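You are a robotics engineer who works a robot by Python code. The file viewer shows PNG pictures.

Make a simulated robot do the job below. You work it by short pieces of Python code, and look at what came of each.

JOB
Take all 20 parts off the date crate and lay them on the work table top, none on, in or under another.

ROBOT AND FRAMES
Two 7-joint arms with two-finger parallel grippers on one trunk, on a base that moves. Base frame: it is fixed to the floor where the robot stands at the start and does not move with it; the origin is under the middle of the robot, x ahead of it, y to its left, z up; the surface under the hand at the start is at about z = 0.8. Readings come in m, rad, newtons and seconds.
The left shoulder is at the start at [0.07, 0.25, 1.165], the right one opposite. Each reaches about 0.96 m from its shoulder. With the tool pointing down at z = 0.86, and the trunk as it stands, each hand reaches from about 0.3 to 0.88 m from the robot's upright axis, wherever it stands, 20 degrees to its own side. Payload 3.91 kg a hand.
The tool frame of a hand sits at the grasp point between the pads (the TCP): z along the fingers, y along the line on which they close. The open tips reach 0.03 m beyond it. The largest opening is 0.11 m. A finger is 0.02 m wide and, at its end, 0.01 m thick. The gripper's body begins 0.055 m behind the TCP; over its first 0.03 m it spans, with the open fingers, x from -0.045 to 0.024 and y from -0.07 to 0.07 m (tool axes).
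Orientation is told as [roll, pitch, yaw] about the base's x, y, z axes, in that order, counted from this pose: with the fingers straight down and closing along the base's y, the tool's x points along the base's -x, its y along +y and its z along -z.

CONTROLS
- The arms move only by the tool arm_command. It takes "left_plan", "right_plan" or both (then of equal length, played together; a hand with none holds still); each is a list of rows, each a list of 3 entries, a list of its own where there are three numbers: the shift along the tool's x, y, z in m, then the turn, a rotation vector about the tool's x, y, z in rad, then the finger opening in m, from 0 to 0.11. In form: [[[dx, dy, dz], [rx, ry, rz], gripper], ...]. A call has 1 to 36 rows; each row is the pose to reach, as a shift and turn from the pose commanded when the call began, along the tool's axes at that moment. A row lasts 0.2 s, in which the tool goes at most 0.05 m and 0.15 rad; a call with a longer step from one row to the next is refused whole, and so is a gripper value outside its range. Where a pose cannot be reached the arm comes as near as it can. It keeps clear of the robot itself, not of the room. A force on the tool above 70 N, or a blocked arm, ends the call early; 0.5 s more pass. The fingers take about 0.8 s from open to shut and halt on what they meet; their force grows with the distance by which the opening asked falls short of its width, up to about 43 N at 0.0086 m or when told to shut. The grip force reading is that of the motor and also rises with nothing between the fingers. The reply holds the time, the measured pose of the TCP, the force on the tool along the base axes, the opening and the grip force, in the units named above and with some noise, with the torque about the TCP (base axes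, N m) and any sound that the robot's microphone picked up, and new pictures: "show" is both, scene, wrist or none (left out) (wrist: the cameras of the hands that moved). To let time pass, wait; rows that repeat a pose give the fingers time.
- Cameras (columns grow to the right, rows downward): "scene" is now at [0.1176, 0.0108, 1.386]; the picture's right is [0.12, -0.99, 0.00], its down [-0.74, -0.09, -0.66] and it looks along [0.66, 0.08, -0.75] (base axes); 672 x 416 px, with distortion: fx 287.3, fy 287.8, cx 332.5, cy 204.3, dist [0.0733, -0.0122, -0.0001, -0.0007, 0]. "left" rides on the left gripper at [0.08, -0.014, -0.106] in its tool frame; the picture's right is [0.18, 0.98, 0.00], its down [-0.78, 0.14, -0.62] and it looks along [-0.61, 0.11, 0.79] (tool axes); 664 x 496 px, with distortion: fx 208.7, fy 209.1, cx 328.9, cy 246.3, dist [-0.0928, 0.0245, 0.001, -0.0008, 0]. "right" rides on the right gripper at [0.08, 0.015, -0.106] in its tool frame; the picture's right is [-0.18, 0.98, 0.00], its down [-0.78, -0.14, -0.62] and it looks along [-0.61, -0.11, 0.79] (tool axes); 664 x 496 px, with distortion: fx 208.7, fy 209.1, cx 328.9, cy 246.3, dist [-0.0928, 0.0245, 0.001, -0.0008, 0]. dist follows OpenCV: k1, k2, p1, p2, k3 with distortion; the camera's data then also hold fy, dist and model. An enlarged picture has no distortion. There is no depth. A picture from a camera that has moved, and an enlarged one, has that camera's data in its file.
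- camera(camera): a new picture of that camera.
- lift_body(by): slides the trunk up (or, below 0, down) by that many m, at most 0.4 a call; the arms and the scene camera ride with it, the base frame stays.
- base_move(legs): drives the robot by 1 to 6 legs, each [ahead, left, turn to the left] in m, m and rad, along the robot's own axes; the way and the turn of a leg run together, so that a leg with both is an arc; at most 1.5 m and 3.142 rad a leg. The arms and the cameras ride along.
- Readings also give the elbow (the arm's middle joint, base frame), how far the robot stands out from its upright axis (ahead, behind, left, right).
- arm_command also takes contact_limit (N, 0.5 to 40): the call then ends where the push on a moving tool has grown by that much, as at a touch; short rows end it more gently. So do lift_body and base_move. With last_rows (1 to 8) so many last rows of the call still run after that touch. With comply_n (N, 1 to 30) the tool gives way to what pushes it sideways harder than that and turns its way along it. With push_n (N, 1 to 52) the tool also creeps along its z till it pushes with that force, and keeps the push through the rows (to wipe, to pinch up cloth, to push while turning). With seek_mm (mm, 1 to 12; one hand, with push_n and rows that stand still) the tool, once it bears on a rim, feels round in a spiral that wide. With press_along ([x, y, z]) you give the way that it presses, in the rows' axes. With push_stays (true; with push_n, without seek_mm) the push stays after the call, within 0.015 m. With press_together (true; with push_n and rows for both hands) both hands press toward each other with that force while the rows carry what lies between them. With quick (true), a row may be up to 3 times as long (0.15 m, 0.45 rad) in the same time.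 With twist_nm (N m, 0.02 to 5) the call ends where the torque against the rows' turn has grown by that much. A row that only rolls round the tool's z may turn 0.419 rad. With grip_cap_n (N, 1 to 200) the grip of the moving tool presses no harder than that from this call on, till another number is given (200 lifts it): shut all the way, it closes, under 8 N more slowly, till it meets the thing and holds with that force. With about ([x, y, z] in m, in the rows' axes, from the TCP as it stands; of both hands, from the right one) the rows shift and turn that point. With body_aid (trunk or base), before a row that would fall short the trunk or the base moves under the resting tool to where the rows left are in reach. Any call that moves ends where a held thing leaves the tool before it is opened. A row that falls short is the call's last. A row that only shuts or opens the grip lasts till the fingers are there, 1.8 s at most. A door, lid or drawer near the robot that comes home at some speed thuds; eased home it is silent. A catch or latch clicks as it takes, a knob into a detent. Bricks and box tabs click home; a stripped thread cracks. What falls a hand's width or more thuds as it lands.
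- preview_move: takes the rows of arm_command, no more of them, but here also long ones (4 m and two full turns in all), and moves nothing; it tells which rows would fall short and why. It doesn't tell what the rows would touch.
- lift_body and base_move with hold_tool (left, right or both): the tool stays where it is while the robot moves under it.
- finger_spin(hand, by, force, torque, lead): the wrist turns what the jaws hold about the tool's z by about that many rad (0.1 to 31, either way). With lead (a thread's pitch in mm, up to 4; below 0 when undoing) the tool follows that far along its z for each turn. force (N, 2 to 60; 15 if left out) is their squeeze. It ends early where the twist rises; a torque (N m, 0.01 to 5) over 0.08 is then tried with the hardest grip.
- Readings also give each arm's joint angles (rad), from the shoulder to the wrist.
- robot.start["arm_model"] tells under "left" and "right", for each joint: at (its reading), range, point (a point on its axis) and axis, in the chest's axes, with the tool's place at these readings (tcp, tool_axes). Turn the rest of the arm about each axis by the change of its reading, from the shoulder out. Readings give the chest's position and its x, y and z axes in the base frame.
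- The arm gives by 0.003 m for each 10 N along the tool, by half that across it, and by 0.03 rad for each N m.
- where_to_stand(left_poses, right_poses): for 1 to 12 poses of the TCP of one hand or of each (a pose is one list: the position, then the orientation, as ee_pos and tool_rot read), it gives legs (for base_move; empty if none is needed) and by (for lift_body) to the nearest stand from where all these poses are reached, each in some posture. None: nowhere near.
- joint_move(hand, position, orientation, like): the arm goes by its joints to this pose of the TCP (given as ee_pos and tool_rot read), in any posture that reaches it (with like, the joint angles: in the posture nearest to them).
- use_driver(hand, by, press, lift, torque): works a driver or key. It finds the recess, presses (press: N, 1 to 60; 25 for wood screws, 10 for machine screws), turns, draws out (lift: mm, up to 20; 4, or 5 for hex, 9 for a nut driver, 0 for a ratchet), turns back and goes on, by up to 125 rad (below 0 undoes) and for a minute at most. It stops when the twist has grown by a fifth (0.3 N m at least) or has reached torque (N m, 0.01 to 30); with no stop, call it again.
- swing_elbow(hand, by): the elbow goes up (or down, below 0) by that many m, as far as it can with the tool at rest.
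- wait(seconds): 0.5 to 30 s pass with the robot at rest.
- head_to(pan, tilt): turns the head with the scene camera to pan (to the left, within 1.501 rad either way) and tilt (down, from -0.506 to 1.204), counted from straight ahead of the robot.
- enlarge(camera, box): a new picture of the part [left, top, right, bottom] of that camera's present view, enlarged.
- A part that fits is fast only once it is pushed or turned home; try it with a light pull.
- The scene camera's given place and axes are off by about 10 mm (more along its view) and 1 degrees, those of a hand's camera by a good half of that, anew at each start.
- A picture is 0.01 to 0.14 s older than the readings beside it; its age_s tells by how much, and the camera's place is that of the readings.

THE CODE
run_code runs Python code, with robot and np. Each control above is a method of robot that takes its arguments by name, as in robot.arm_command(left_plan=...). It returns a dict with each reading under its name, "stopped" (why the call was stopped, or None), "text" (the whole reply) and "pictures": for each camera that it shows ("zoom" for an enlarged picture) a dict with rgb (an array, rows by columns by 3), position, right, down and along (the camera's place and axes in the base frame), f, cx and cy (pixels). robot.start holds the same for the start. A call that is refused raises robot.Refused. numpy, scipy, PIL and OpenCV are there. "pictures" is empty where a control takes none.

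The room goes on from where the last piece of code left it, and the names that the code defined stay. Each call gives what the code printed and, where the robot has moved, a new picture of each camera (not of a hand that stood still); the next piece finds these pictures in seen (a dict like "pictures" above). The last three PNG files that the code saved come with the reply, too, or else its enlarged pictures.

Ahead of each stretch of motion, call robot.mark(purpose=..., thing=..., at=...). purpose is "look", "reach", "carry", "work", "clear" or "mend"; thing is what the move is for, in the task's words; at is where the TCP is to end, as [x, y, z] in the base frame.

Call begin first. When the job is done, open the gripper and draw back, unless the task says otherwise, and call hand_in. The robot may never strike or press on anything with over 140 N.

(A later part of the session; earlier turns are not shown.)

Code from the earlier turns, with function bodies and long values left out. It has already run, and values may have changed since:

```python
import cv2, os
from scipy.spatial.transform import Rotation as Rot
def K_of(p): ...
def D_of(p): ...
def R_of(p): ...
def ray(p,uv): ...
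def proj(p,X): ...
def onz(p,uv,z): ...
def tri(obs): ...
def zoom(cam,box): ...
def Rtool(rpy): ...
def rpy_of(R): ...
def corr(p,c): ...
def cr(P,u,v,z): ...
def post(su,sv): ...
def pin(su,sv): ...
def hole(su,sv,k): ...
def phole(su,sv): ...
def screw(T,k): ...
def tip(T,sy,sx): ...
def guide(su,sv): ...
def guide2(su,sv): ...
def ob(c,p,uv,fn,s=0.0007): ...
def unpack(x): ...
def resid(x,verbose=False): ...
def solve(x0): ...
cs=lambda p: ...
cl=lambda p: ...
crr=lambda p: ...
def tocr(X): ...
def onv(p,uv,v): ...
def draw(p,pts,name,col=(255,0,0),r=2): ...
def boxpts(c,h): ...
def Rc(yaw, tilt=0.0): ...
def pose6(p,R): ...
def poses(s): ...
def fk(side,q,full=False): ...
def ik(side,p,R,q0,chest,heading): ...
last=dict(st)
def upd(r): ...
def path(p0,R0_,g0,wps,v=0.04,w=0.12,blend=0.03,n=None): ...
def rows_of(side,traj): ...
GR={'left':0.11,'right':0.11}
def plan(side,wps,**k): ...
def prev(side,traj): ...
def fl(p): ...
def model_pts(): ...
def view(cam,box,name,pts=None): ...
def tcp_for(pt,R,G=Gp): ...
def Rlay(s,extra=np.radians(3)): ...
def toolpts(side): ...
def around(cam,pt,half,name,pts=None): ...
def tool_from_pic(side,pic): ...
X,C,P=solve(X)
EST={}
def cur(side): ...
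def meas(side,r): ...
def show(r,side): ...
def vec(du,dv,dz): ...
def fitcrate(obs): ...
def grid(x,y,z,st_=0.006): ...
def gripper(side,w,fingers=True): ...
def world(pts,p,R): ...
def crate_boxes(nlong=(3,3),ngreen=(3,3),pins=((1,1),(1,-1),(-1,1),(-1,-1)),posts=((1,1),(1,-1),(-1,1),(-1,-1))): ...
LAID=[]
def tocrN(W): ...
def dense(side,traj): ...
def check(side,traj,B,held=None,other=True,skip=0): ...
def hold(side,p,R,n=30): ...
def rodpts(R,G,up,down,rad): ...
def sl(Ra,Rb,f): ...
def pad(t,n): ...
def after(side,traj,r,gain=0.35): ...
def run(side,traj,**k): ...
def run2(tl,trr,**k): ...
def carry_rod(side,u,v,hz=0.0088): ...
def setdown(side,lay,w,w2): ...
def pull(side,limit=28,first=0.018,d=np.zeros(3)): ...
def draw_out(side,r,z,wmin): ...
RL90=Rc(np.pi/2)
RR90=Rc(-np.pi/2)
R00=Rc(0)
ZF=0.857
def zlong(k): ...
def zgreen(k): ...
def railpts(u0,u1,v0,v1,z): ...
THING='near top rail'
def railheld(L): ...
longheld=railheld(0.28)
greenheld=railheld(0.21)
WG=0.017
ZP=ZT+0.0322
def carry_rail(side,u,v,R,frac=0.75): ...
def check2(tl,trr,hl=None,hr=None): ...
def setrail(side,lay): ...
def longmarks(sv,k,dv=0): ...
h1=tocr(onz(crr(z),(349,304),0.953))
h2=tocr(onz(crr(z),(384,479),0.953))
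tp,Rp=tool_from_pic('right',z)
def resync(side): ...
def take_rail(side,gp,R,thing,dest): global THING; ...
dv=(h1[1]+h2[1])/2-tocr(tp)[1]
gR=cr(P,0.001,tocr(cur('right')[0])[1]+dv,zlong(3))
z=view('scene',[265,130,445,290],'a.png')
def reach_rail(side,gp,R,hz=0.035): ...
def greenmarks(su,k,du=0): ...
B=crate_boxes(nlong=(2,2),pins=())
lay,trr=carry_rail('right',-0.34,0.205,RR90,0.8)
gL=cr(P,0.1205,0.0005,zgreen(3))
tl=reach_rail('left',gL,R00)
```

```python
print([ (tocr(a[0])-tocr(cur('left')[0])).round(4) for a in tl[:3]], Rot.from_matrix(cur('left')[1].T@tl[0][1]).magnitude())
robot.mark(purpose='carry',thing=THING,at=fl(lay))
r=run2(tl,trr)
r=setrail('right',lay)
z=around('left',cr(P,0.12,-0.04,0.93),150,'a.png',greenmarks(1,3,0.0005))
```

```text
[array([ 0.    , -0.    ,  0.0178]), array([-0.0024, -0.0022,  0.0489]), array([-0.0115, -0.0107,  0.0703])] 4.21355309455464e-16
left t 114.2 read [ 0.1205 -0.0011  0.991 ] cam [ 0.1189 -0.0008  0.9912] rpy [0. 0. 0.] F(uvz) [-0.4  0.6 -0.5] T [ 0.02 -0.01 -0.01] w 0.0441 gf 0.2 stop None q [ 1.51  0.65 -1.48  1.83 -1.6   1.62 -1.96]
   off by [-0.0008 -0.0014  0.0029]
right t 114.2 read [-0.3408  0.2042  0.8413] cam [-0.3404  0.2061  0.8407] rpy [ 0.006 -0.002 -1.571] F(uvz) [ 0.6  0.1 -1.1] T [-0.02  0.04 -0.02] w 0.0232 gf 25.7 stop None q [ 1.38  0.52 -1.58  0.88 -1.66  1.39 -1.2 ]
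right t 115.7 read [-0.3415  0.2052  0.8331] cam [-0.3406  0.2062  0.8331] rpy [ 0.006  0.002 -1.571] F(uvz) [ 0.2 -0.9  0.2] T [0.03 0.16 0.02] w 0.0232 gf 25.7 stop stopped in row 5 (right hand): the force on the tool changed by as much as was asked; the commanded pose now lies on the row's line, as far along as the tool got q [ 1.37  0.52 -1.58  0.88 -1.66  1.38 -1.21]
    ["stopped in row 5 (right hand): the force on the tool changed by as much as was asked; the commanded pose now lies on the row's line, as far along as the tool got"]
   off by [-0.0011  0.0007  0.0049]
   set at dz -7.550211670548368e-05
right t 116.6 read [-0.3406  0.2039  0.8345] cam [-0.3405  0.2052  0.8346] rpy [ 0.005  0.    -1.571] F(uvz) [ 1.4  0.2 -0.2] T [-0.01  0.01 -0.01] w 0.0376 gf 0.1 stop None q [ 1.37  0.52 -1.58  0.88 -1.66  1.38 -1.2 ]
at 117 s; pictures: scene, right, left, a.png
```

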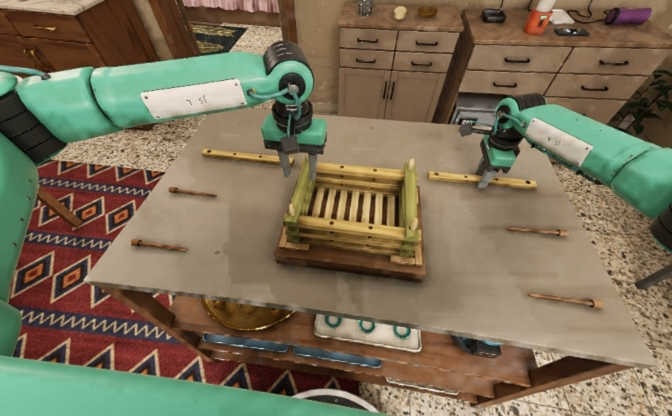

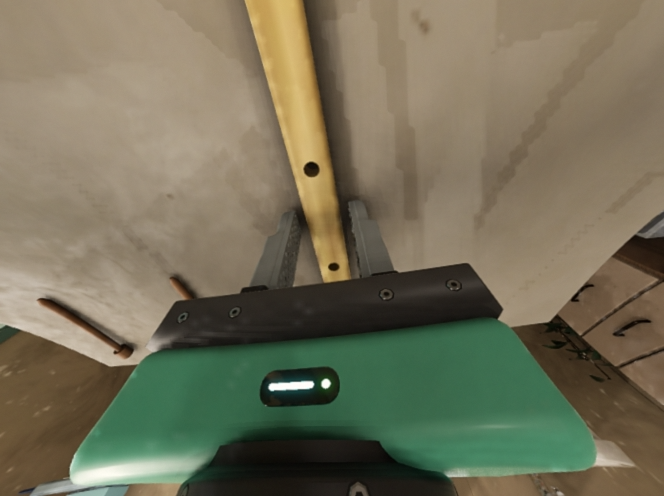

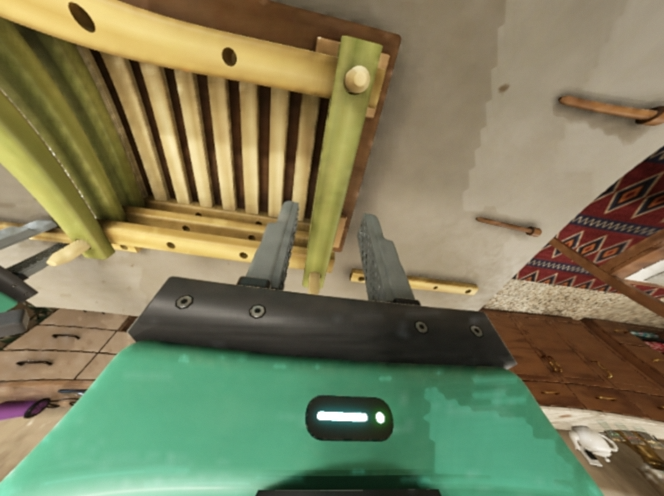

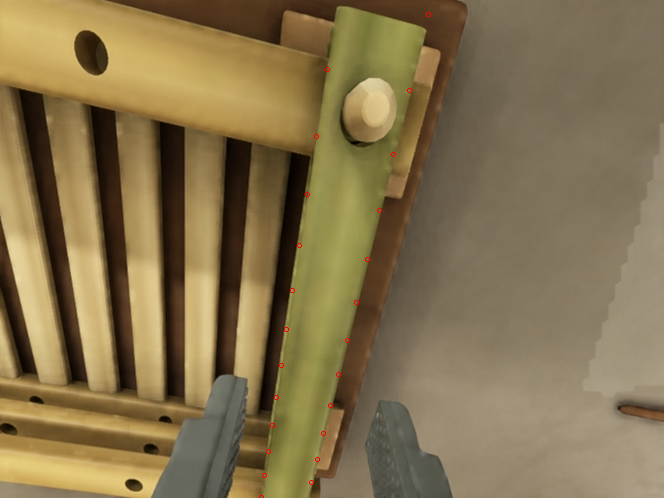

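```python
LAID.append(('longR1',(-.48,-.2),(.193,.217),(.8,.817)))
gL=cr(P,0.1203,0.0008,zgreen(3))
r=take_rail('left',gL,R00,'top left green rail',cr(P,0.332,-0.065,ZP))
B=crate_boxes(nlong=(2,2),ngreen=(2,3),pins=())
lay,tl=carry_rail('left',0.332,-0.065,R00,0.7)
gR=cr(P,-0.1198,0.0008,zgreen(3));trr=reach_rail('right',gR,R00)
check('left',tl,B,held=greenheld,other=False);check('right',trr,B,other=False,skip=1);d=check2(tl,trr,hl=greenheld)
z=view('scene',[265,130,445,290],'a.png')
```

```text
left t 117.7 read [ 0.1196 -0.0008  0.9535] cam [0.1205 0.0014 0.9544] rpy [-0.001  0.001  0.001] F(uvz) [ 0.2 -0.1 -0.3] T [ 0.01  0.02 -0.04] w 0.0441 gf 0.2 stop None q [ 1.46  0.64 -1.51  1.82 -1.66  1.57 -1.96]
left t 119.0 read [ 0.1197 -0.0009  0.9537] cam [ 0.1204 -0.0003  0.955 ] rpy [0.002 0.003 0.001] F(uvz) [ 0.4 -0.2  0.4] T [0.02 0.03 0.02] w 0.0229 gf 25.8 stop None q [ 1.46  0.64 -1.51  1.82 -1.66  1.58 -1.96]
left t 121.6 read [0.1208 0.     1.0051] cam [0.1219 0.0006 1.0052] rpy [0.002 0.002 0.001] F(uvz) [ 0.6  0.8 -0.1] T [-0.    0.02  0.04] w 0.0229 gf 25.6 stop None q [ 1.52  0.64 -1.46  1.82 -1.58  1.65 -1.96]
rows 11 {'held-table': (0.009, 10.5), 'hand-table': (0.011, 10.5), 'held-post11': (0.014, 0.0), 'held-post1-1': (0.014, 0.0)}
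rows 17 {'hand-longR1': (0.022, 1.0), 'hand-green-1': (0.023, 16.5)}
hands apart (0.318, 16.5)
every row is in reach
at 122 s; pictures: scene, left, a.png
```

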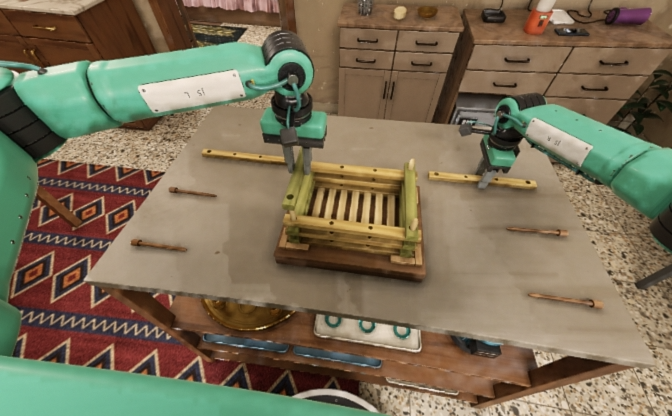

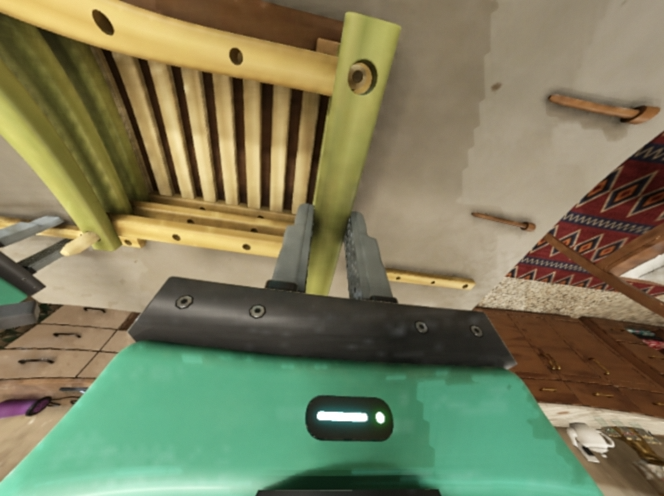

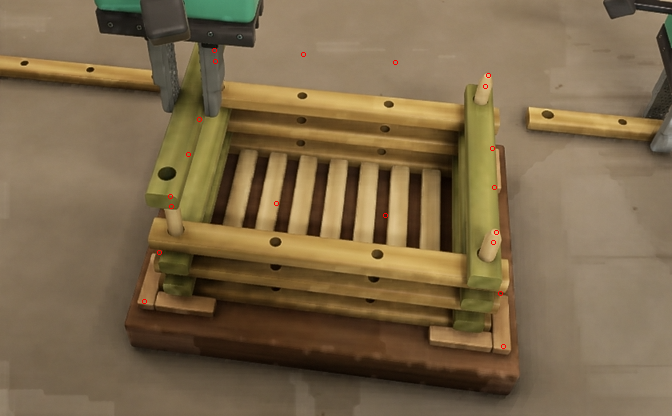

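```python
def stretch(side,t,n):
    if len(t)>=n: return t
    pr=[(*cur(side),GR[side])]+list(t);o=[]
    for k in range(1,n+1):
        s=k*len(t)/n;i=min(int(s),len(t)-1);f=s-i;a,b=pr[i],pr[i+1]
        o.append((a[0]+f*(b[0]-a[0]),sl(a[1],b[1],f),a[2]+f*(b[2]-a[2])))
    return o
def both(tl,trr):
    n=max(len(tl),len(trr));return run2(stretch('left',tl,n),stretch('right',trr,n))
r=both(tl,trr)
r=setrail('left',lay)
z=around('right',cr(P,-0.12,-0.04,0.93),150,'a.png',greenmarks(-1,3,0.0002))
```

```text
left t 125.8 read [ 0.3327 -0.0649  0.8408] cam [ 0.333  -0.0646  0.8416] rpy [ 0.002  0.002 -0.   ] F(uvz) [-0.4 -0.6 -0.8] T [0.01 0.01 0.03] w 0.0229 gf 25.8 stop None q [ 1.24  1.14 -1.59  1.95 -1.81  1.32 -2.3 ]
right t 125.8 read [-0.1185 -0.0014  0.9878] cam [-0.117  -0.0014  0.9886] rpy [-0.005  0.006 -0.004] F(uvz) [-0.3  0.   0.8] T [0.02 0.   0.01] w 0.0436 gf 0.0 stop None q [ 1.54  0.55 -1.53  1.78 -1.59  1.62 -1.9 ]
left t 127.0 read [ 0.3328 -0.0657  0.8344] cam [ 0.3332 -0.0646  0.8325] rpy [0.002 0.002 0.002] F(uvz) [0.6 0.  1. ] T [-0.01 -0.02  0.01] w 0.0229 gf 25.6 stop stopped in row 4 (left hand): the force on the tool changed by as much as was asked; the commanded pose now lies on the row's line, as far along as the tool got q [ 1.23  1.13 -1.59  1.94 -1.82  1.31 -2.3 ]
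    ["stopped in row 4 (left hand): the force on the tool changed by as much as was asked; the commanded pose now lies on the row's line, as far along as the tool got"]
   off by [ 0.001  -0.0002  0.0053]
   set at dz 0.0002712231181772884
left t 128.7 read [ 0.33   -0.0645  0.8338] cam [ 0.332  -0.0645  0.834 ] rpy [ 0.002 -0.002 -0.   ] F(uvz) [ 1.2 -0.3  1.1] T [ 0.03  0.03 -0.01] w 0.0379 gf 0.1 stop None q [ 1.23  1.13 -1.59  1.95 -1.83  1.31 -2.29]
at 129 s; pictures: scene, right, left, a.png
```

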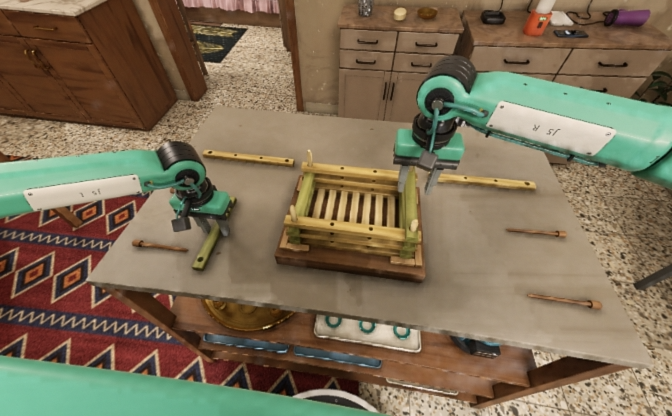

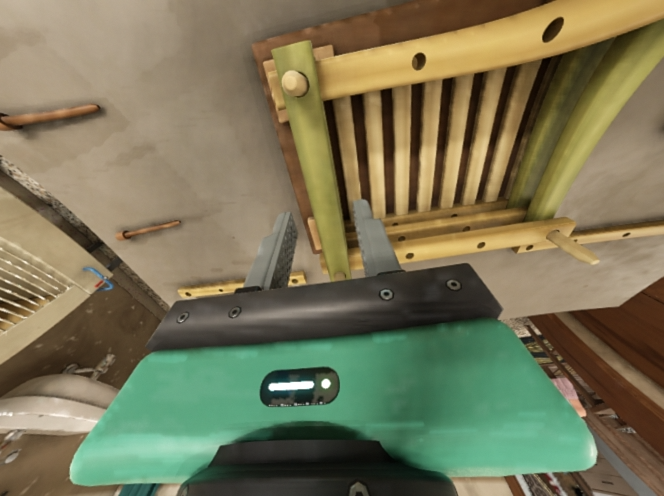

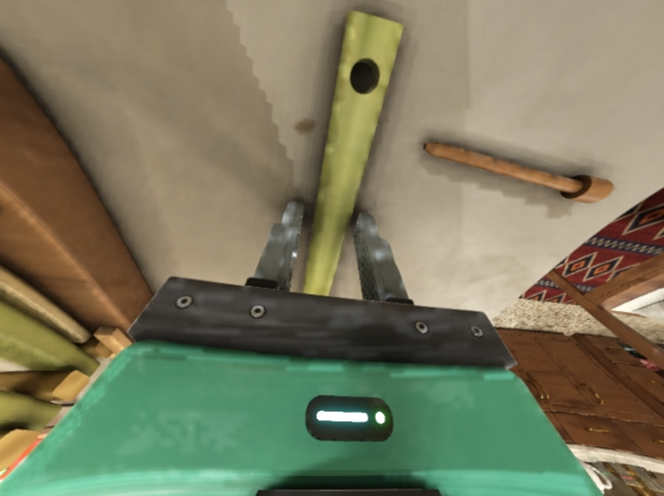

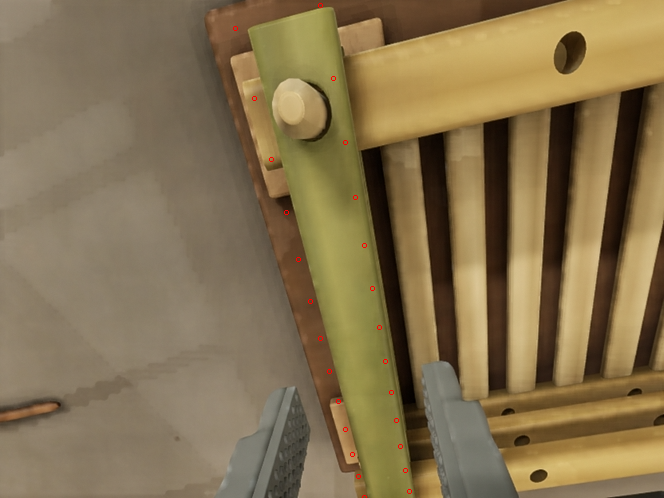

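```python
LAID.append(('greenL1',(.32,.344),(-.17,.04),(.8,.817)))
def green_offset(side,z,su,k):
    p=corr(z,C[side]);im=z['rgb'].astype(float);zz=ZF+0.032*k-0.016-0.005;res=[]
    for v in(-0.06,-0.045,-0.03,-0.015,0.0):
        us=su*0.12+np.arange(-0.022,0.022,0.0002);uv=proj(p,np.array([cr(P,u,v,zz) for u in us]))
        c=im[np.clip(uv[:,1].round().astype(int),0,im.shape[0]-1),np.clip(uv[:,0].round().astype(int),0,im.shape[1]-1)]
        m=(c[:,1]>0.96*c[:,0])&(c[:,2]<0.72*c[:,1])&(c[:,1]>50)
        if m.sum()>40: res.append((v,us[m].min(),us[m].max()))
    res=np.array(res);tp,_=tool_from_pic(side,z)
    print('edges',res.round(4).tolist(),'tool',tocr(tp),'est',tocr(cur(side)[0]))
    return np.median((res[:,1]+res[:,2])/2)-tocr(tp)[0]
du=green_offset('right',z,-1,3);print(du)
```

```text
edges [[0.0, -0.127, -0.1078]] tool [-0.1172 -0.0013  0.9887] est [-0.1191  0.      0.9882]
-0.0002242213521826547
at 129 s; pictures: none, as the robot has not moved
```

```python
zz=ZF+0.096-0.016-0.005
e=[tocr(onz(crr(z),uv,zz))[0] for uv in[(305,250),(373,250),(344,400),(399,400)]];tp,_=tool_from_pic('right',z);print(np.round(e,4),np.mean(e)-tocr(tp)[0])
du=np.mean(e)-tocr(tp)[0]
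resync('right')
def resync(side): pass
gR=cr(P,tocr(cur('right')[0])[0]+du,0.0008,zgreen(3));print(tocr(gR))
r=take_rail('right',gR,R00,'top right green rail',cr(P,-0.332,-0.065,ZP))
B=crate_boxes(nlong=(2,2),ngreen=(2,2),pins=())
lay,trr=carry_rail('right',-0.332,-0.065,R00,0.7)
gL=cr(P,0.0005,-0.085,zlong(2));tl=reach_rail('left',gL,RL90)
check('right',trr,B,held=greenheld,other=False);check('left',tl,B,other=False,skip=1);d=check2(tl,trr,hr=greenheld)
z=view('scene',[265,130,445,290],'a.png')
```

```text
[-0.1286 -0.1049 -0.1288 -0.1049] 0.0003664806409813537
[-0.1181  0.0008  0.9532]
right t 130.1 read [-0.1173 -0.0007  0.9538] cam [-0.1172 -0.0006  0.954 ] rpy [-0.004 -0.003 -0.004] F(uvz) [-0.8 -0.3  0.6] T [ 0.02 -0.01 -0.01] w 0.0436 gf 0.1 stop None q [ 1.49  0.55 -1.56  1.78 -1.65  1.58 -1.9 ]
right t 130.7 read [-0.1194  0.0002  0.9532] cam [-0.1174 -0.001   0.954 ] rpy [-0.002 -0.001 -0.005] F(uvz) [-1.4  0.5  0.6] T [ 0.01 -0.02  0.  ] w 0.0231 gf 27.5 stop None q [ 1.49  0.55 -1.55  1.78 -1.65  1.58 -1.91]
right t 133.2 read [-0.1188 -0.0011  1.0043] cam [-0.1177 -0.0022  1.005 ] rpy [-0.002 -0.001 -0.004] F(uvz) [ 0.8 -0.7 -1.1] T [-0.01 -0.    0.01] w 0.0231 gf 27.1 stop None q [ 1.56  0.55 -1.51  1.78 -1.58  1.64 -1.9 ]
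rows 11 {'held-table': (0.009, 10.5), 'hand-table': (0.011, 10.5), 'held-post-1-1': (0.014, 0.0), 'held-post-11': (0.014, 0.0)}
rows 18 {'hand-greenL1': (0.02, 1.0), 'hand-long-1': (0.023, 17.5), 'hand-post1-1': (0.025, 12.5)}
hands apart (0.166, 17.5)
every row is in reach
at 133 s; pictures: scene, right, a.png
```

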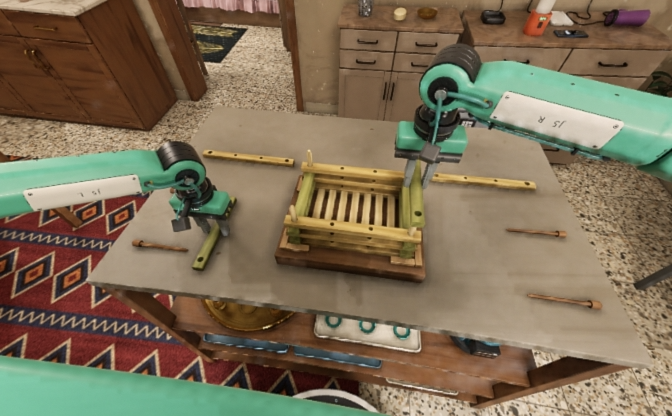

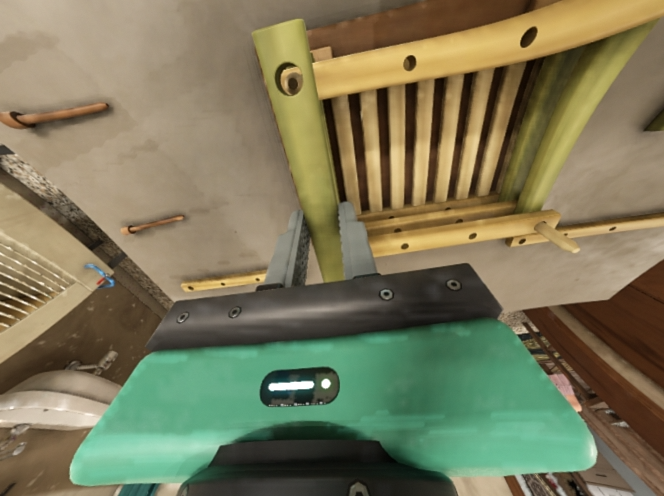

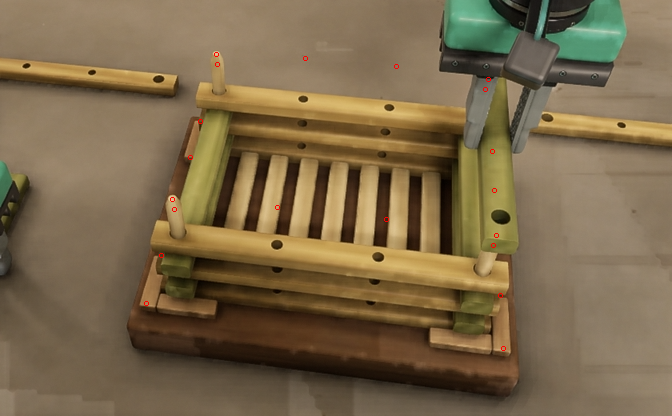

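```python
robot.mark(purpose='carry',thing=THING,at=fl(lay))
r=both(tl,trr)
r=setrail('right',lay)
def long_offset(side,z,sv,k):
    p=corr(z,C[side]);im=z['rgb'].astype(float);zz=ZF+0.032*k;out=[]
    for hu in(-0.04,0.04):
        U,V=np.meshgrid(hu+np.arange(-0.011,0.011,0.0003),sv*0.085+0.001+np.arange(-0.0085,0.0085,0.0003))
        c_,s_=np.cos(P['yaw']),np.sin(P['yaw'])
        W=np.c_[P['cx']+c_*V.ravel()-s_*U.ravel(),P['cy']+s_*V.ravel()+c_*U.ravel(),np.full(U.size,zz)];uv=proj(p,W).round().astype(int)
        if uv.min()<0 or uv[:,0].max()>=im.shape[1] or uv[:,1].max()>=im.shape[0]: continue
        b=im[uv[:,1],uv[:,0]].sum(1);m=(b<0.7*np.percentile(b,70)).reshape(U.shape).astype(np.uint8)
        n,lab,stt,cen=cv2.connectedComponentsWithStats(m)
        if n<2: continue
        j=1+np.argmax(stt[1:,4]);vv=V[lab==j];out.append((U[lab==j].mean(),(vv.min()+vv.max())/2,vv.max()-vv.min()))
    out=np.array(out);tp,_=tool_from_pic(side,z);print('holes u,v,width',out.round(4).tolist(),'tool',tocr(tp),'est',tocr(cur(side)[0]))
    return out[:,1].mean()-tocr(tp)[1]
z=around('left',cr(P,-0.01,-0.085,0.92),150,'a.png',longmarks(-1,2));dv=long_offset('left',z,-1,2);print(dv)
```

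```text
left t 137.8 read [-0.     -0.0874  0.9745] cam [ 0.0008 -0.088   0.9756] rpy [-0.005 -0.002  1.571] F(uvz) [-0.5 -0.2  0.1] T [-0.02  0.04  0.03] w 0.0427 gf 0.0 stop None q [ 1.47  0.41 -1.49  1.95 -1.65  1.62 -0.03]
   off by [-0.0001 -0.0027  0.0029]
right t 137.8 read [-0.3329 -0.0655  0.8417] cam [-0.3326 -0.0665  0.8416] rpy [-0.001 -0.001  0.003] F(uvz) [-0.8 -0.5 -0.1] T [ 0.   -0.02 -0.02] w 0.0231 gf 27.2 stop None q [ 1.3   1.08 -1.63  1.99 -1.82  1.37 -2.21]
right t 139.2 read [-0.3341 -0.0651  0.8332] cam [-0.3327 -0.0658  0.8336] rpy [-0.001 -0.002  0.003] F(uvz) [ 0.2  0.4 -0.3] T [ 0.03  0.02 -0.02] w 0.0231 gf 27.1 stop stopped in row 4 (right hand): the force on the tool changed by as much as was asked; the commanded pose now lies on the row's line, as far along as the tool got q [ 1.29  1.07 -1.63  1.98 -1.83  1.36 -2.21]
    ["stopped in row 4 (right hand): the force on the tool changed by as much as was asked; the commanded pose now lies on the row's line, as far along as the tool got"]
   off by [-0.0014 -0.0005  0.0052]
   set at dz 0.00020922404207945888
right t 140.4 read [-0.3327 -0.0641  0.8356] cam [-0.3315 -0.0651  0.8369] rpy [ 0.    -0.002  0.003] F(uvz) [-0.1  0.6 -0.2] T [ 0.04 -0.01 -0.02] w 0.0382 gf 0.1 stop None q [ 1.29  1.07 -1.63  1.98 -1.83  1.36 -2.21]
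holes u,v,width [[-0.0366, -0.0847, 0.0096], [0.0435, -0.0844, 0.009]] tool [ 0.0014 -0.0873  0.9758] est [ 0.0004 -0.0877  0.9751]
0.002795192843872557
at 140 s; pictures: scene, right, left, a.png
```

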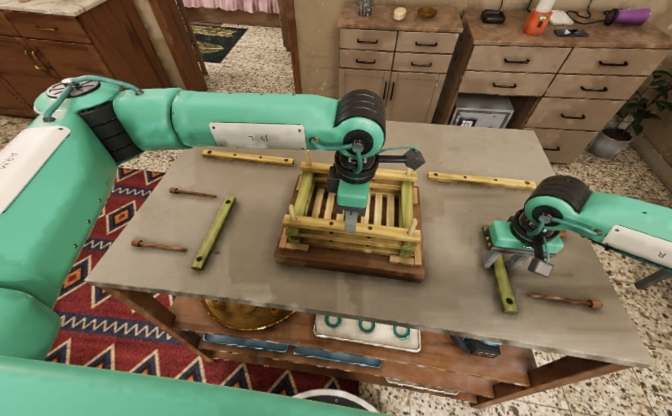

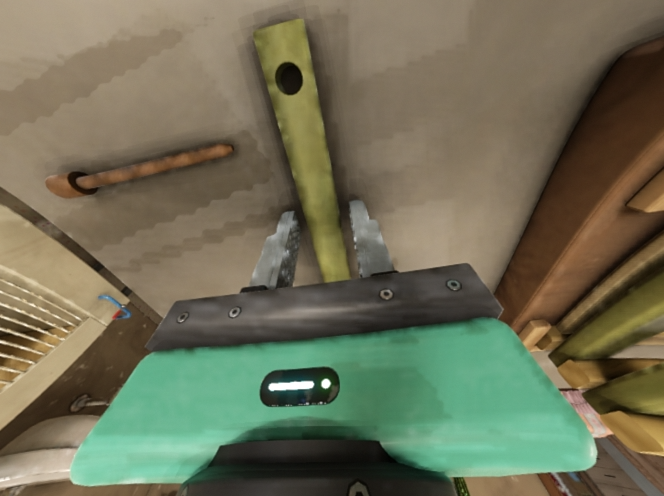

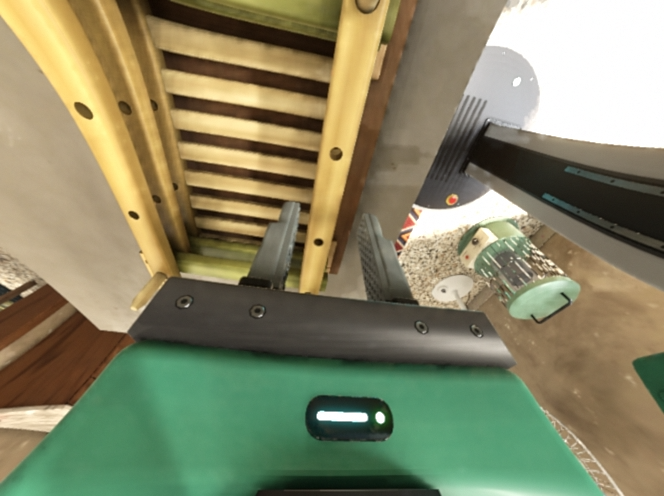

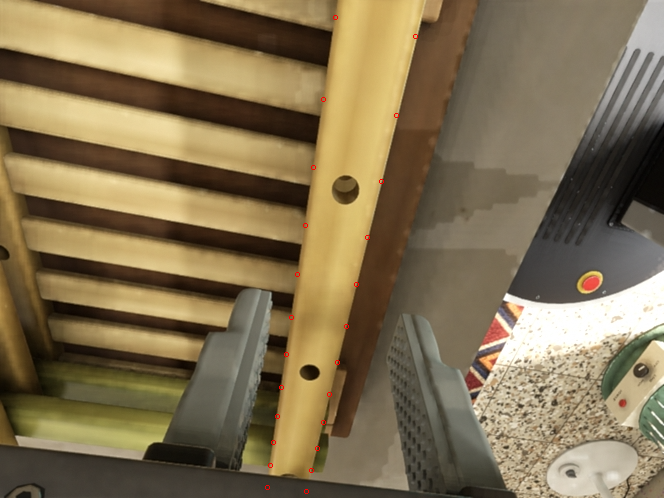

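```python
LAID.append(('greenR1',(-.345,-.321),(-.17,.04),(.8,.817)))
gL=cr(P,0.0005,tocr(cur('left')[0])[1]+dv,zlong(2))
r=take_rail('left',gL,RL90,'second near rail',cr(P,0.34,0.152,ZP))
B=crate_boxes(nlong=(1,2),ngreen=(2,2),pins=())
lay,tl=carry_rail('left',0.34,0.152,RL90,0.85)
gR=cr(P,0.001,0.0867,zlong(2));trr=reach_rail('right',gR,RR90)
check('left',tl,B,held=longheld,other=False);check('right',trr,B,other=False,skip=1);n=max(len(tl),len(trr));d=check2(stretch('left',tl,n),stretch('right',trr,n),hl=longheld)
z=view('scene',[265,130,445,290],'a.png')
```

```text
left t 141.6 read [-0.0005 -0.0833  0.938 ] cam [ 0.0002 -0.085   0.9396] rpy [-0.005 -0.001  1.572] F(uvz) [ 0.6  0.2 -0.5] T [0.02 0.01 0.03] w 0.0427 gf 0.1 stop None q [ 1.42  0.4  -1.53  1.94 -1.72  1.58 -0.04]
left t 142.9 read [-0.0006 -0.0833  0.9377] cam [ 0.0002 -0.085   0.9394] rpy [-0.004 -0.001  1.572] F(uvz) [-0.9 -1.1  0.8] T [-0.02 -0.05  0.  ] w 0.0234 gf 25.6 stop None q [ 1.42  0.4  -1.54  1.94 -1.72  1.58 -0.04]
left t 146.0 read [-0.0002 -0.0846  1.0065] cam [ 0.0007 -0.0837  1.0064] rpy [-0.005 -0.003  1.571] F(uvz) [0.7 0.1 0.5] T [-0.01  0.02  0.  ] w 0.0234 gf 26.1 stop None q [ 1.51  0.4  -1.45  1.95 -1.6   1.67 -0.03]
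rows 16 {'held-table': (0.009, 15.5), 'hand-table': (0.011, 15.5), 'held-post-1-1': (0.015, 0.0), 'held-post1-1': (0.015, 0.0), 'hand-longL1': (0.023, 15.5), 'held-post11': (0.023, 9.0), 'held-longL1': (0.029, 15.0)}
rows 18 {'hand-greenR1': (0.021, 1.0), 'hand-long1': (0.023, 17.5), 'hand-post-11': (0.026, 12.5)}
hands apart (0.122, 0.0)
every row is in reach
at 146 s; pictures: scene, left, a.png
```

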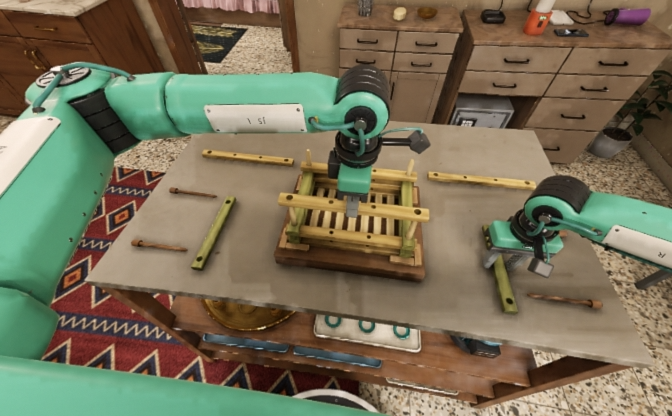

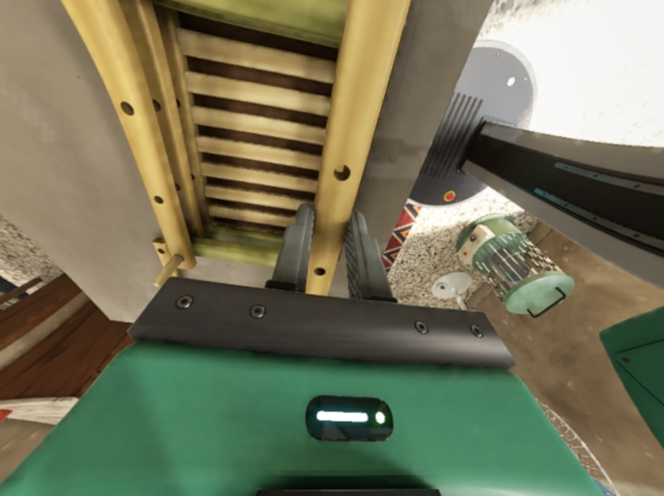

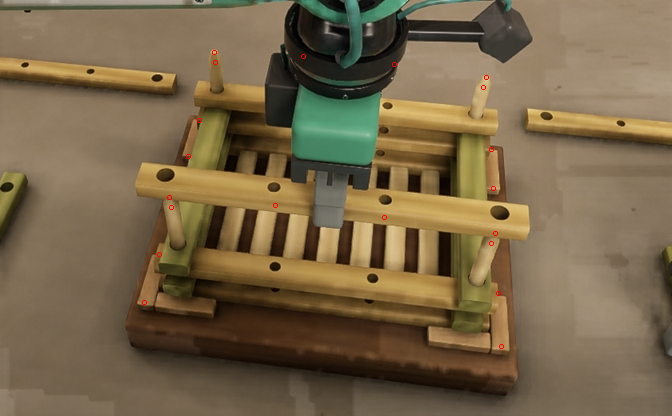

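```python
r=both(tl,trr)
r=setrail('left',lay)
z=around('right',cr(P,0.01,0.085,0.92),150,'a.png',longmarks(1,2,0.003));dv=long_offset('right',z,1,2);print(dv)
```

```text
left t 150.5 read [0.3379 0.1529 0.838 ] cam [0.3395 0.1534 0.8385] rpy [0.003 0.005 1.571] F(uvz) [ 0.5  1.2 -0.7] T [-0.04 -0.01  0.02] w 0.0234 gf 25.8 stop None q [ 1.27  0.7  -1.46  1.13 -1.72  1.39 -1.14]
   off by [-0.0013  0.0012 -0.003 ]
right t 150.5 read [0.0001 0.0888 0.9704] cam [0.0001 0.0891 0.971 ] rpy [ 0.     0.002 -1.573] F(uvz) [-0.1 -0.1  0.3] T [-0.04  0.02  0.01] w 0.0436 gf 0.0 stop None q [ 1.5   0.18 -1.51  1.29 -1.66  1.6  -0.46]
left t 152.0 read [0.3393 0.1504 0.8337] cam [0.3398 0.1515 0.8338] rpy [ 0.002 -0.002  1.571] F(uvz) [ 0.5  0.7 -0.1] T [-0.03  0.1   0.  ] w 0.0234 gf 26.0 stop stopped in row 5 (left hand): the force on the tool changed by as much as was asked; the commanded pose now lies on the row's line, as far along as the tool got q [ 1.27  0.7  -1.46  1.13 -1.73  1.38 -1.13]
    ["stopped in row 5 (left hand): the force on the tool changed by as much as was asked; the commanded pose now lies on the row's line, as far along as the tool got"]
   off by [-0.0004 -0.0011  0.0055]
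   set at dz 0.0005383883647681609
left t 152.9 read [0.3411 0.1507 0.8351] cam [0.3415 0.1503 0.8355] rpy [0.001 0.001 1.573] F(uvz) [ 0.6  0.5 -0.1] T [0.01 0.   0.  ] w 0.0382 gf 0.1 stop None q [ 1.27  0.7  -1.46  1.14 -1.73  1.39 -1.13]
holes u,v,width [[-0.0426, 0.086, 0.0093], [0.0377, 0.0862, 0.0096]] tool [-0.0002  0.0887  0.9715] est [0.0007 0.0875 0.9717]
-0.002542601069478845
at 153 s; pictures: scene, right, left, a.png
```

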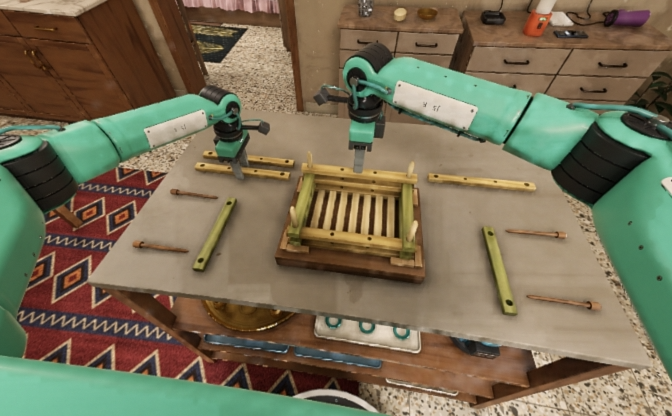

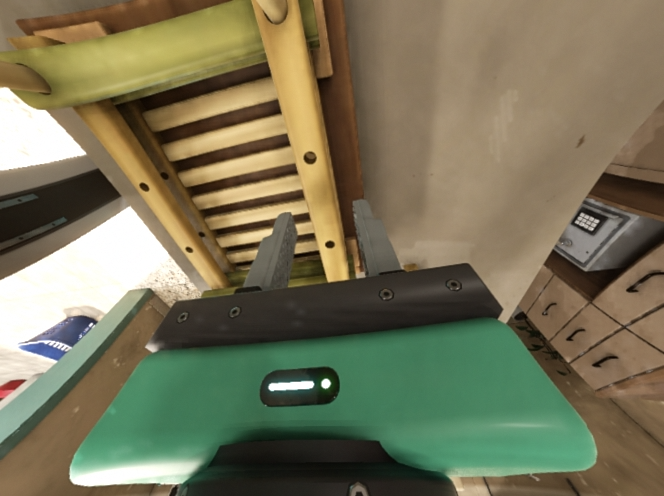

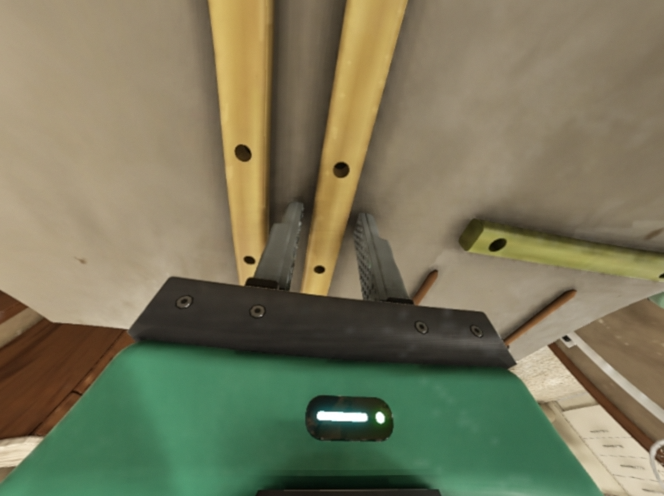

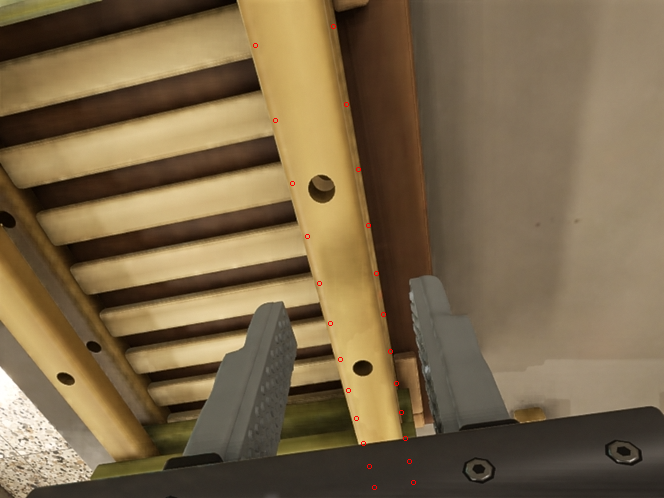

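```python
LAID.append(('longL2',(.2,.48),(.139,.164),(.8,.817)))
gR=cr(P,0.001,tocr(cur('right')[0])[1]+dv,zlong(2))
r=take_rail('right',gR,RR90,'second far rail',cr(P,-0.34,0.152,ZP))
B=crate_boxes(nlong=(1,1),ngreen=(2,2),pins=())
lay,trr=carry_rail('right',-0.34,0.152,RR90,0.85)
gL=cr(P,0.1203,0.0008,zgreen(2));tl=reach_rail('left',gL,R00,hz=0.04)
check('right',trr,B,held=longheld,other=False);check('left',tl,B,other=False,skip=1);n=max(len(tl),len(trr));d=check2(stretch('left',tl,n),stretch('right',trr,n),hr=longheld)
z=view('scene',[265,130,445,290],'a.png')
```

```text
right t 154.0 read [0.0007 0.0839 0.9361] cam [0.0009 0.0856 0.9362] rpy [-0.     0.003 -1.573] F(uvz) [ 0.5 -1.1  0.7] T [-0.02 -0.04  0.01] w 0.0436 gf 0.0 stop None q [ 1.45  0.18 -1.54  1.3  -1.69  1.56 -0.46]
right t 155.2 read [0.0009 0.0841 0.9365] cam [0.0011 0.0858 0.9366] rpy [-0.     0.003 -1.574] F(uvz) [-1.2  0.9  0.9] T [-0.05 -0.02 -0.03] w 0.0231 gf 27.3 stop None q [ 1.45  0.18 -1.54  1.3  -1.69  1.56 -0.46]
right t 158.3 read [0.0011 0.0854 1.0049] cam [0.0011 0.0868 1.0046] rpy [-0.001  0.003 -1.573] F(uvz) [-0.2  0.3 -0.9] T [-0.01 -0.04 -0.02] w 0.0231 gf 27.7 stop None q [ 1.54  0.18 -1.49  1.3  -1.63  1.65 -0.45]
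rows 15 {'held-table': (0.009, 14.5), 'hand-table': (0.011, 14.5), 'held-post-11': (0.014, 0.0), 'held-post11': (0.014, 0.0), 'hand-longR1': (0.023, 14.5), 'held-longR1': (0.029, 14.0), 'hand-post-11': (0.03, 4.5)}
rows 18 {'hand-longL2': (0.021, 1.0), 'hand-longL1': (0.025, 1.0), 'hand-green1': (0.028, 17.5)}
hands apart (0.101, 0.0)
every row is in reach
at 158 s; pictures: scene, right, a.png
```

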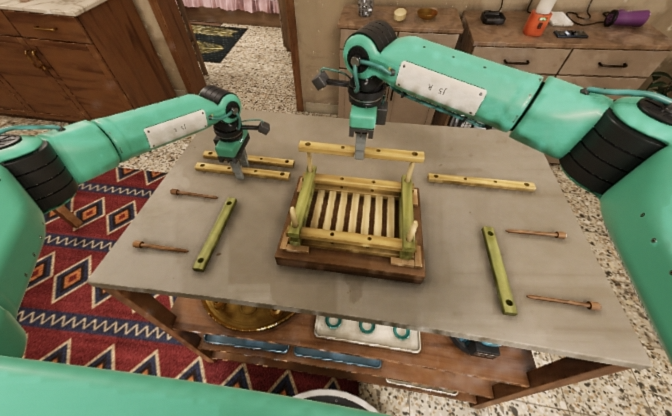

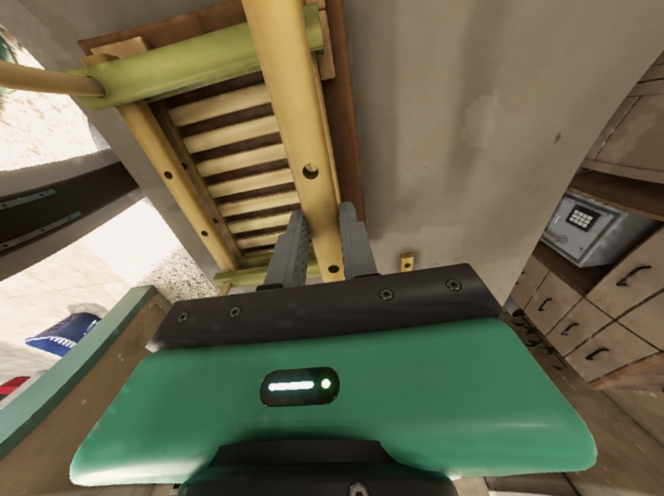

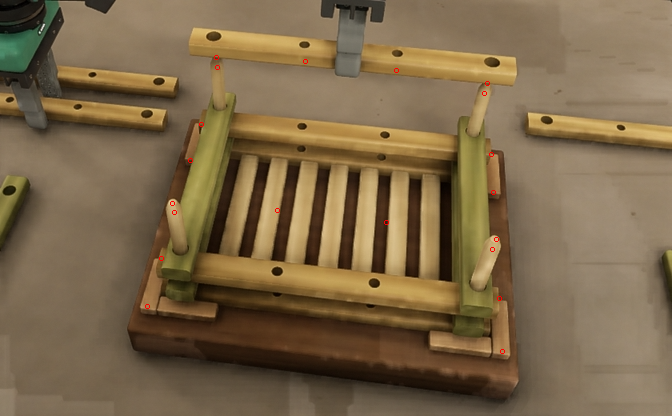

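```python
r=both(tl,trr)
r=setrail('right',lay)
def green_offset(side,z,su,k):
    p=corr(z,C[side]);im=z['rgb'].astype(float);zz=ZF+0.032*k-0.016-0.005;res=[]
    for v in(-0.06,-0.05,-0.04,-0.03,-0.02,-0.01,0.0):
        us=su*0.12+np.arange(-0.022,0.022,0.0002);uv=proj(p,np.array([cr(P,u,v,zz) for u in us]))
        c=im[np.clip(uv[:,1].round().astype(int),0,im.shape[0]-1),np.clip(uv[:,0].round().astype(int),0,im.shape[1]-1)]
        m=(c[:,1]>0.90*c[:,0])&(c[:,2]<0.72*c[:,1])&(c[:,1]>40)
        if m.sum()>80: res.append((v,us[m].min(),us[m].max()))
    res=np.array(res);tp,_=tool_from_pic(side,z)
    print('edges',res.round(4).tolist(),'tool',tocr(tp),'est',tocr(cur(side)[0]))
    return np.median((res[:,1]+res[:,2])/2)-tocr(tp)[0]
z=around('left',cr(P,0.12,-0.04,0.90),150,'a.png',greenmarks(1,2,0.0003));du=green_offset('left',z,1,2);print(du)
```

```text
left t 163.0 read [ 0.1229 -0.0008  0.9612] cam [ 0.1222 -0.0001  0.9617] rpy [ 0.    -0.002 -0.002] F(uvz) [ 0.3 -0.   1.1] T [-0.01  0.01 -0.01] w 0.0436 gf 0.1 stop None q [ 1.43  0.65 -1.47  1.83 -1.67  1.6  -1.97]
right t 163.0 read [-0.3398  0.1529  0.841 ] cam [-0.3404  0.1547  0.8404] rpy [ 0.002 -0.003 -1.571] F(uvz) [ 0.6 -0.5 -0.5] T [ 0.02 -0.01 -0.02] w 0.0231 gf 26.9 stop None q [ 1.32  0.66 -1.52  1.17 -1.73  1.41 -1.06]
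right t 164.5 read [-0.3397  0.1504  0.8325] cam [-0.3391  0.1524  0.8343] rpy [ 0.001  0.001 -1.573] F(uvz) [-0.3  0.4  0.5] T [-0.02  0.17 -0.01] w 0.0231 gf 26.8 stop stopped in row 5 (right hand): the force on the tool changed by as much as was asked; the commanded pose now lies on the row's line, as far along as the tool got q [ 1.31  0.66 -1.52  1.17 -1.74  1.4  -1.06]
    ["stopped in row 5 (right hand): the force on the tool changed by as much as was asked; the commanded pose now lies on the row's line, as far along as the tool got"]
   off by [ 0.0006 -0.0006  0.0052]
   set at dz 0.000199979343888379
right t 165.3 read [-0.3397  0.1508  0.8341] cam [-0.3388  0.1524  0.8348] rpy [ 0.001 -0.003 -1.574] F(uvz) [-0.1  0.3  0.4] T [0.01 0.   0.02] w 0.0381 gf 0.1 stop None q [ 1.31  0.66 -1.52  1.17 -1.74  1.4  -1.05]
edges [[-0.06, 0.1078, 0.1316], [-0.05, 0.1078, 0.1314], [-0.04, 0.108, 0.1316], [-0.03, 0.108, 0.1314], [-0.02, 0.108, 0.1318], [-0.01, 0.1082, 0.1318], [0.0, 0.1078, 0.1316]] tool [ 0.1221 -0.0001  0.9617] est [0.1211 0.0004 0.9613]
-0.002427599127686933
at 165 s; pictures: scene, right, left, a.png
```

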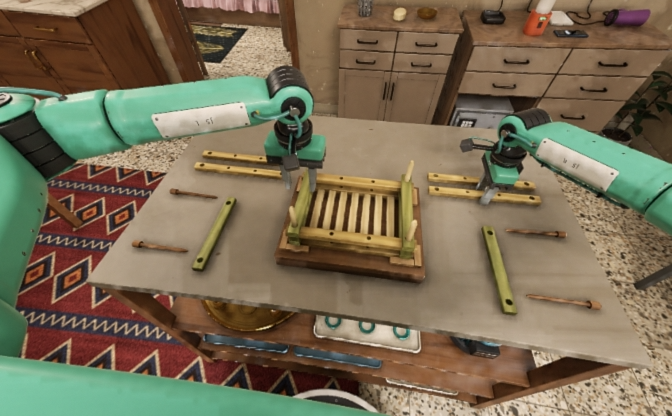

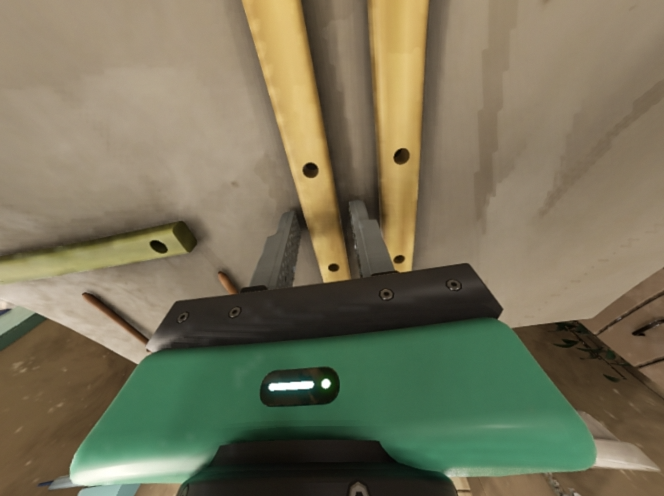

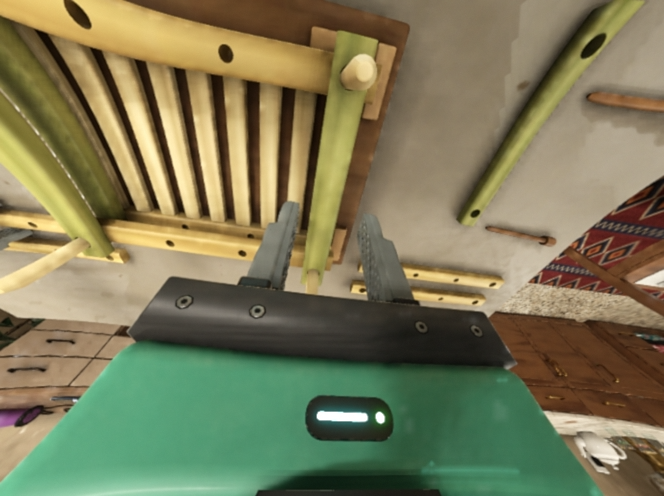

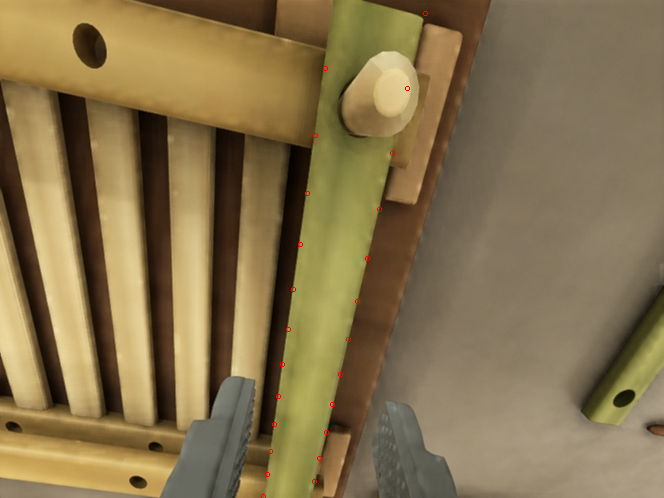

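```python
LAID.append(('longR2',(-.48,-.2),(.139,.164),(.8,.817)))
gL=cr(P,tocr(cur('left')[0])[0]+du+0.0004,0.0008,zgreen(2))
r=take_rail('left',gL,R00,'second left green rail',cr(P,0.280,-0.065,ZP))
B=crate_boxes(nlong=(1,1),ngreen=(1,2),pins=())
lay,tl=carry_rail('left',0.280,-0.065,R00,0.8)
gR=cr(P,-0.1185,0.0008,zgreen(2));trr=reach_rail('right',gR,R00,hz=0.04)
check('left',tl,B,held=greenheld,other=False);check('right',trr,B,other=False,skip=1);n=max(len(tl),len(trr));d=check2(stretch('left',tl,n),stretch('right',trr,n),hl=greenheld)
z=view('scene',[265,130,445,290],'a.png')
```

```text
left t 166.6 read [ 0.1192 -0.0019  0.9211] cam [ 0.1212 -0.0014  0.9228] rpy [ 0.001 -0.    -0.002] F(uvz) [0.1 0.2 1.1] T [-0.02 -0.03  0.02] w 0.0436 gf 0.1 stop None q [ 1.38  0.64 -1.5   1.81 -1.73  1.54 -1.97]
left t 167.7 read [ 0.1192 -0.0021  0.9215] cam [ 0.1208 -0.0009  0.9231] rpy [ 0.003 -0.    -0.001] F(uvz) [-0.5 -0.   2.6] T [-0.05 -0.03  0.05] w 0.0229 gf 25.5 stop None q [ 1.38  0.64 -1.5   1.81 -1.73  1.55 -1.97]
left t 171.3 read [ 0.1195 -0.0007  1.0038] cam [ 0.1196 -0.0003  1.0051] rpy [ 0.003 -0.    -0.001] F(uvz) [-0.3 -0.1 -1.5] T [-0.04  0.02  0.01] w 0.0229 gf 25.3 stop None q [ 1.48  0.64 -1.43  1.83 -1.61  1.66 -1.96]
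rows 11 {'held-table': (0.009, 10.5), 'hand-table': (0.011, 10.5), 'held-post1-1': (0.014, 0.0), 'held-post11': (0.014, 0.0), 'hand-greenL1': (0.022, 10.5), 'held-greenL1': (0.028, 10.0)}
rows 18 {'hand-longR2': (0.021, 1.0), 'hand-longR1': (0.024, 1.0), 'hand-green-1': (0.028, 17.5)}
hands apart (0.26, 17.5)
every row is in reach
at 171 s; pictures: scene, left, a.png
```

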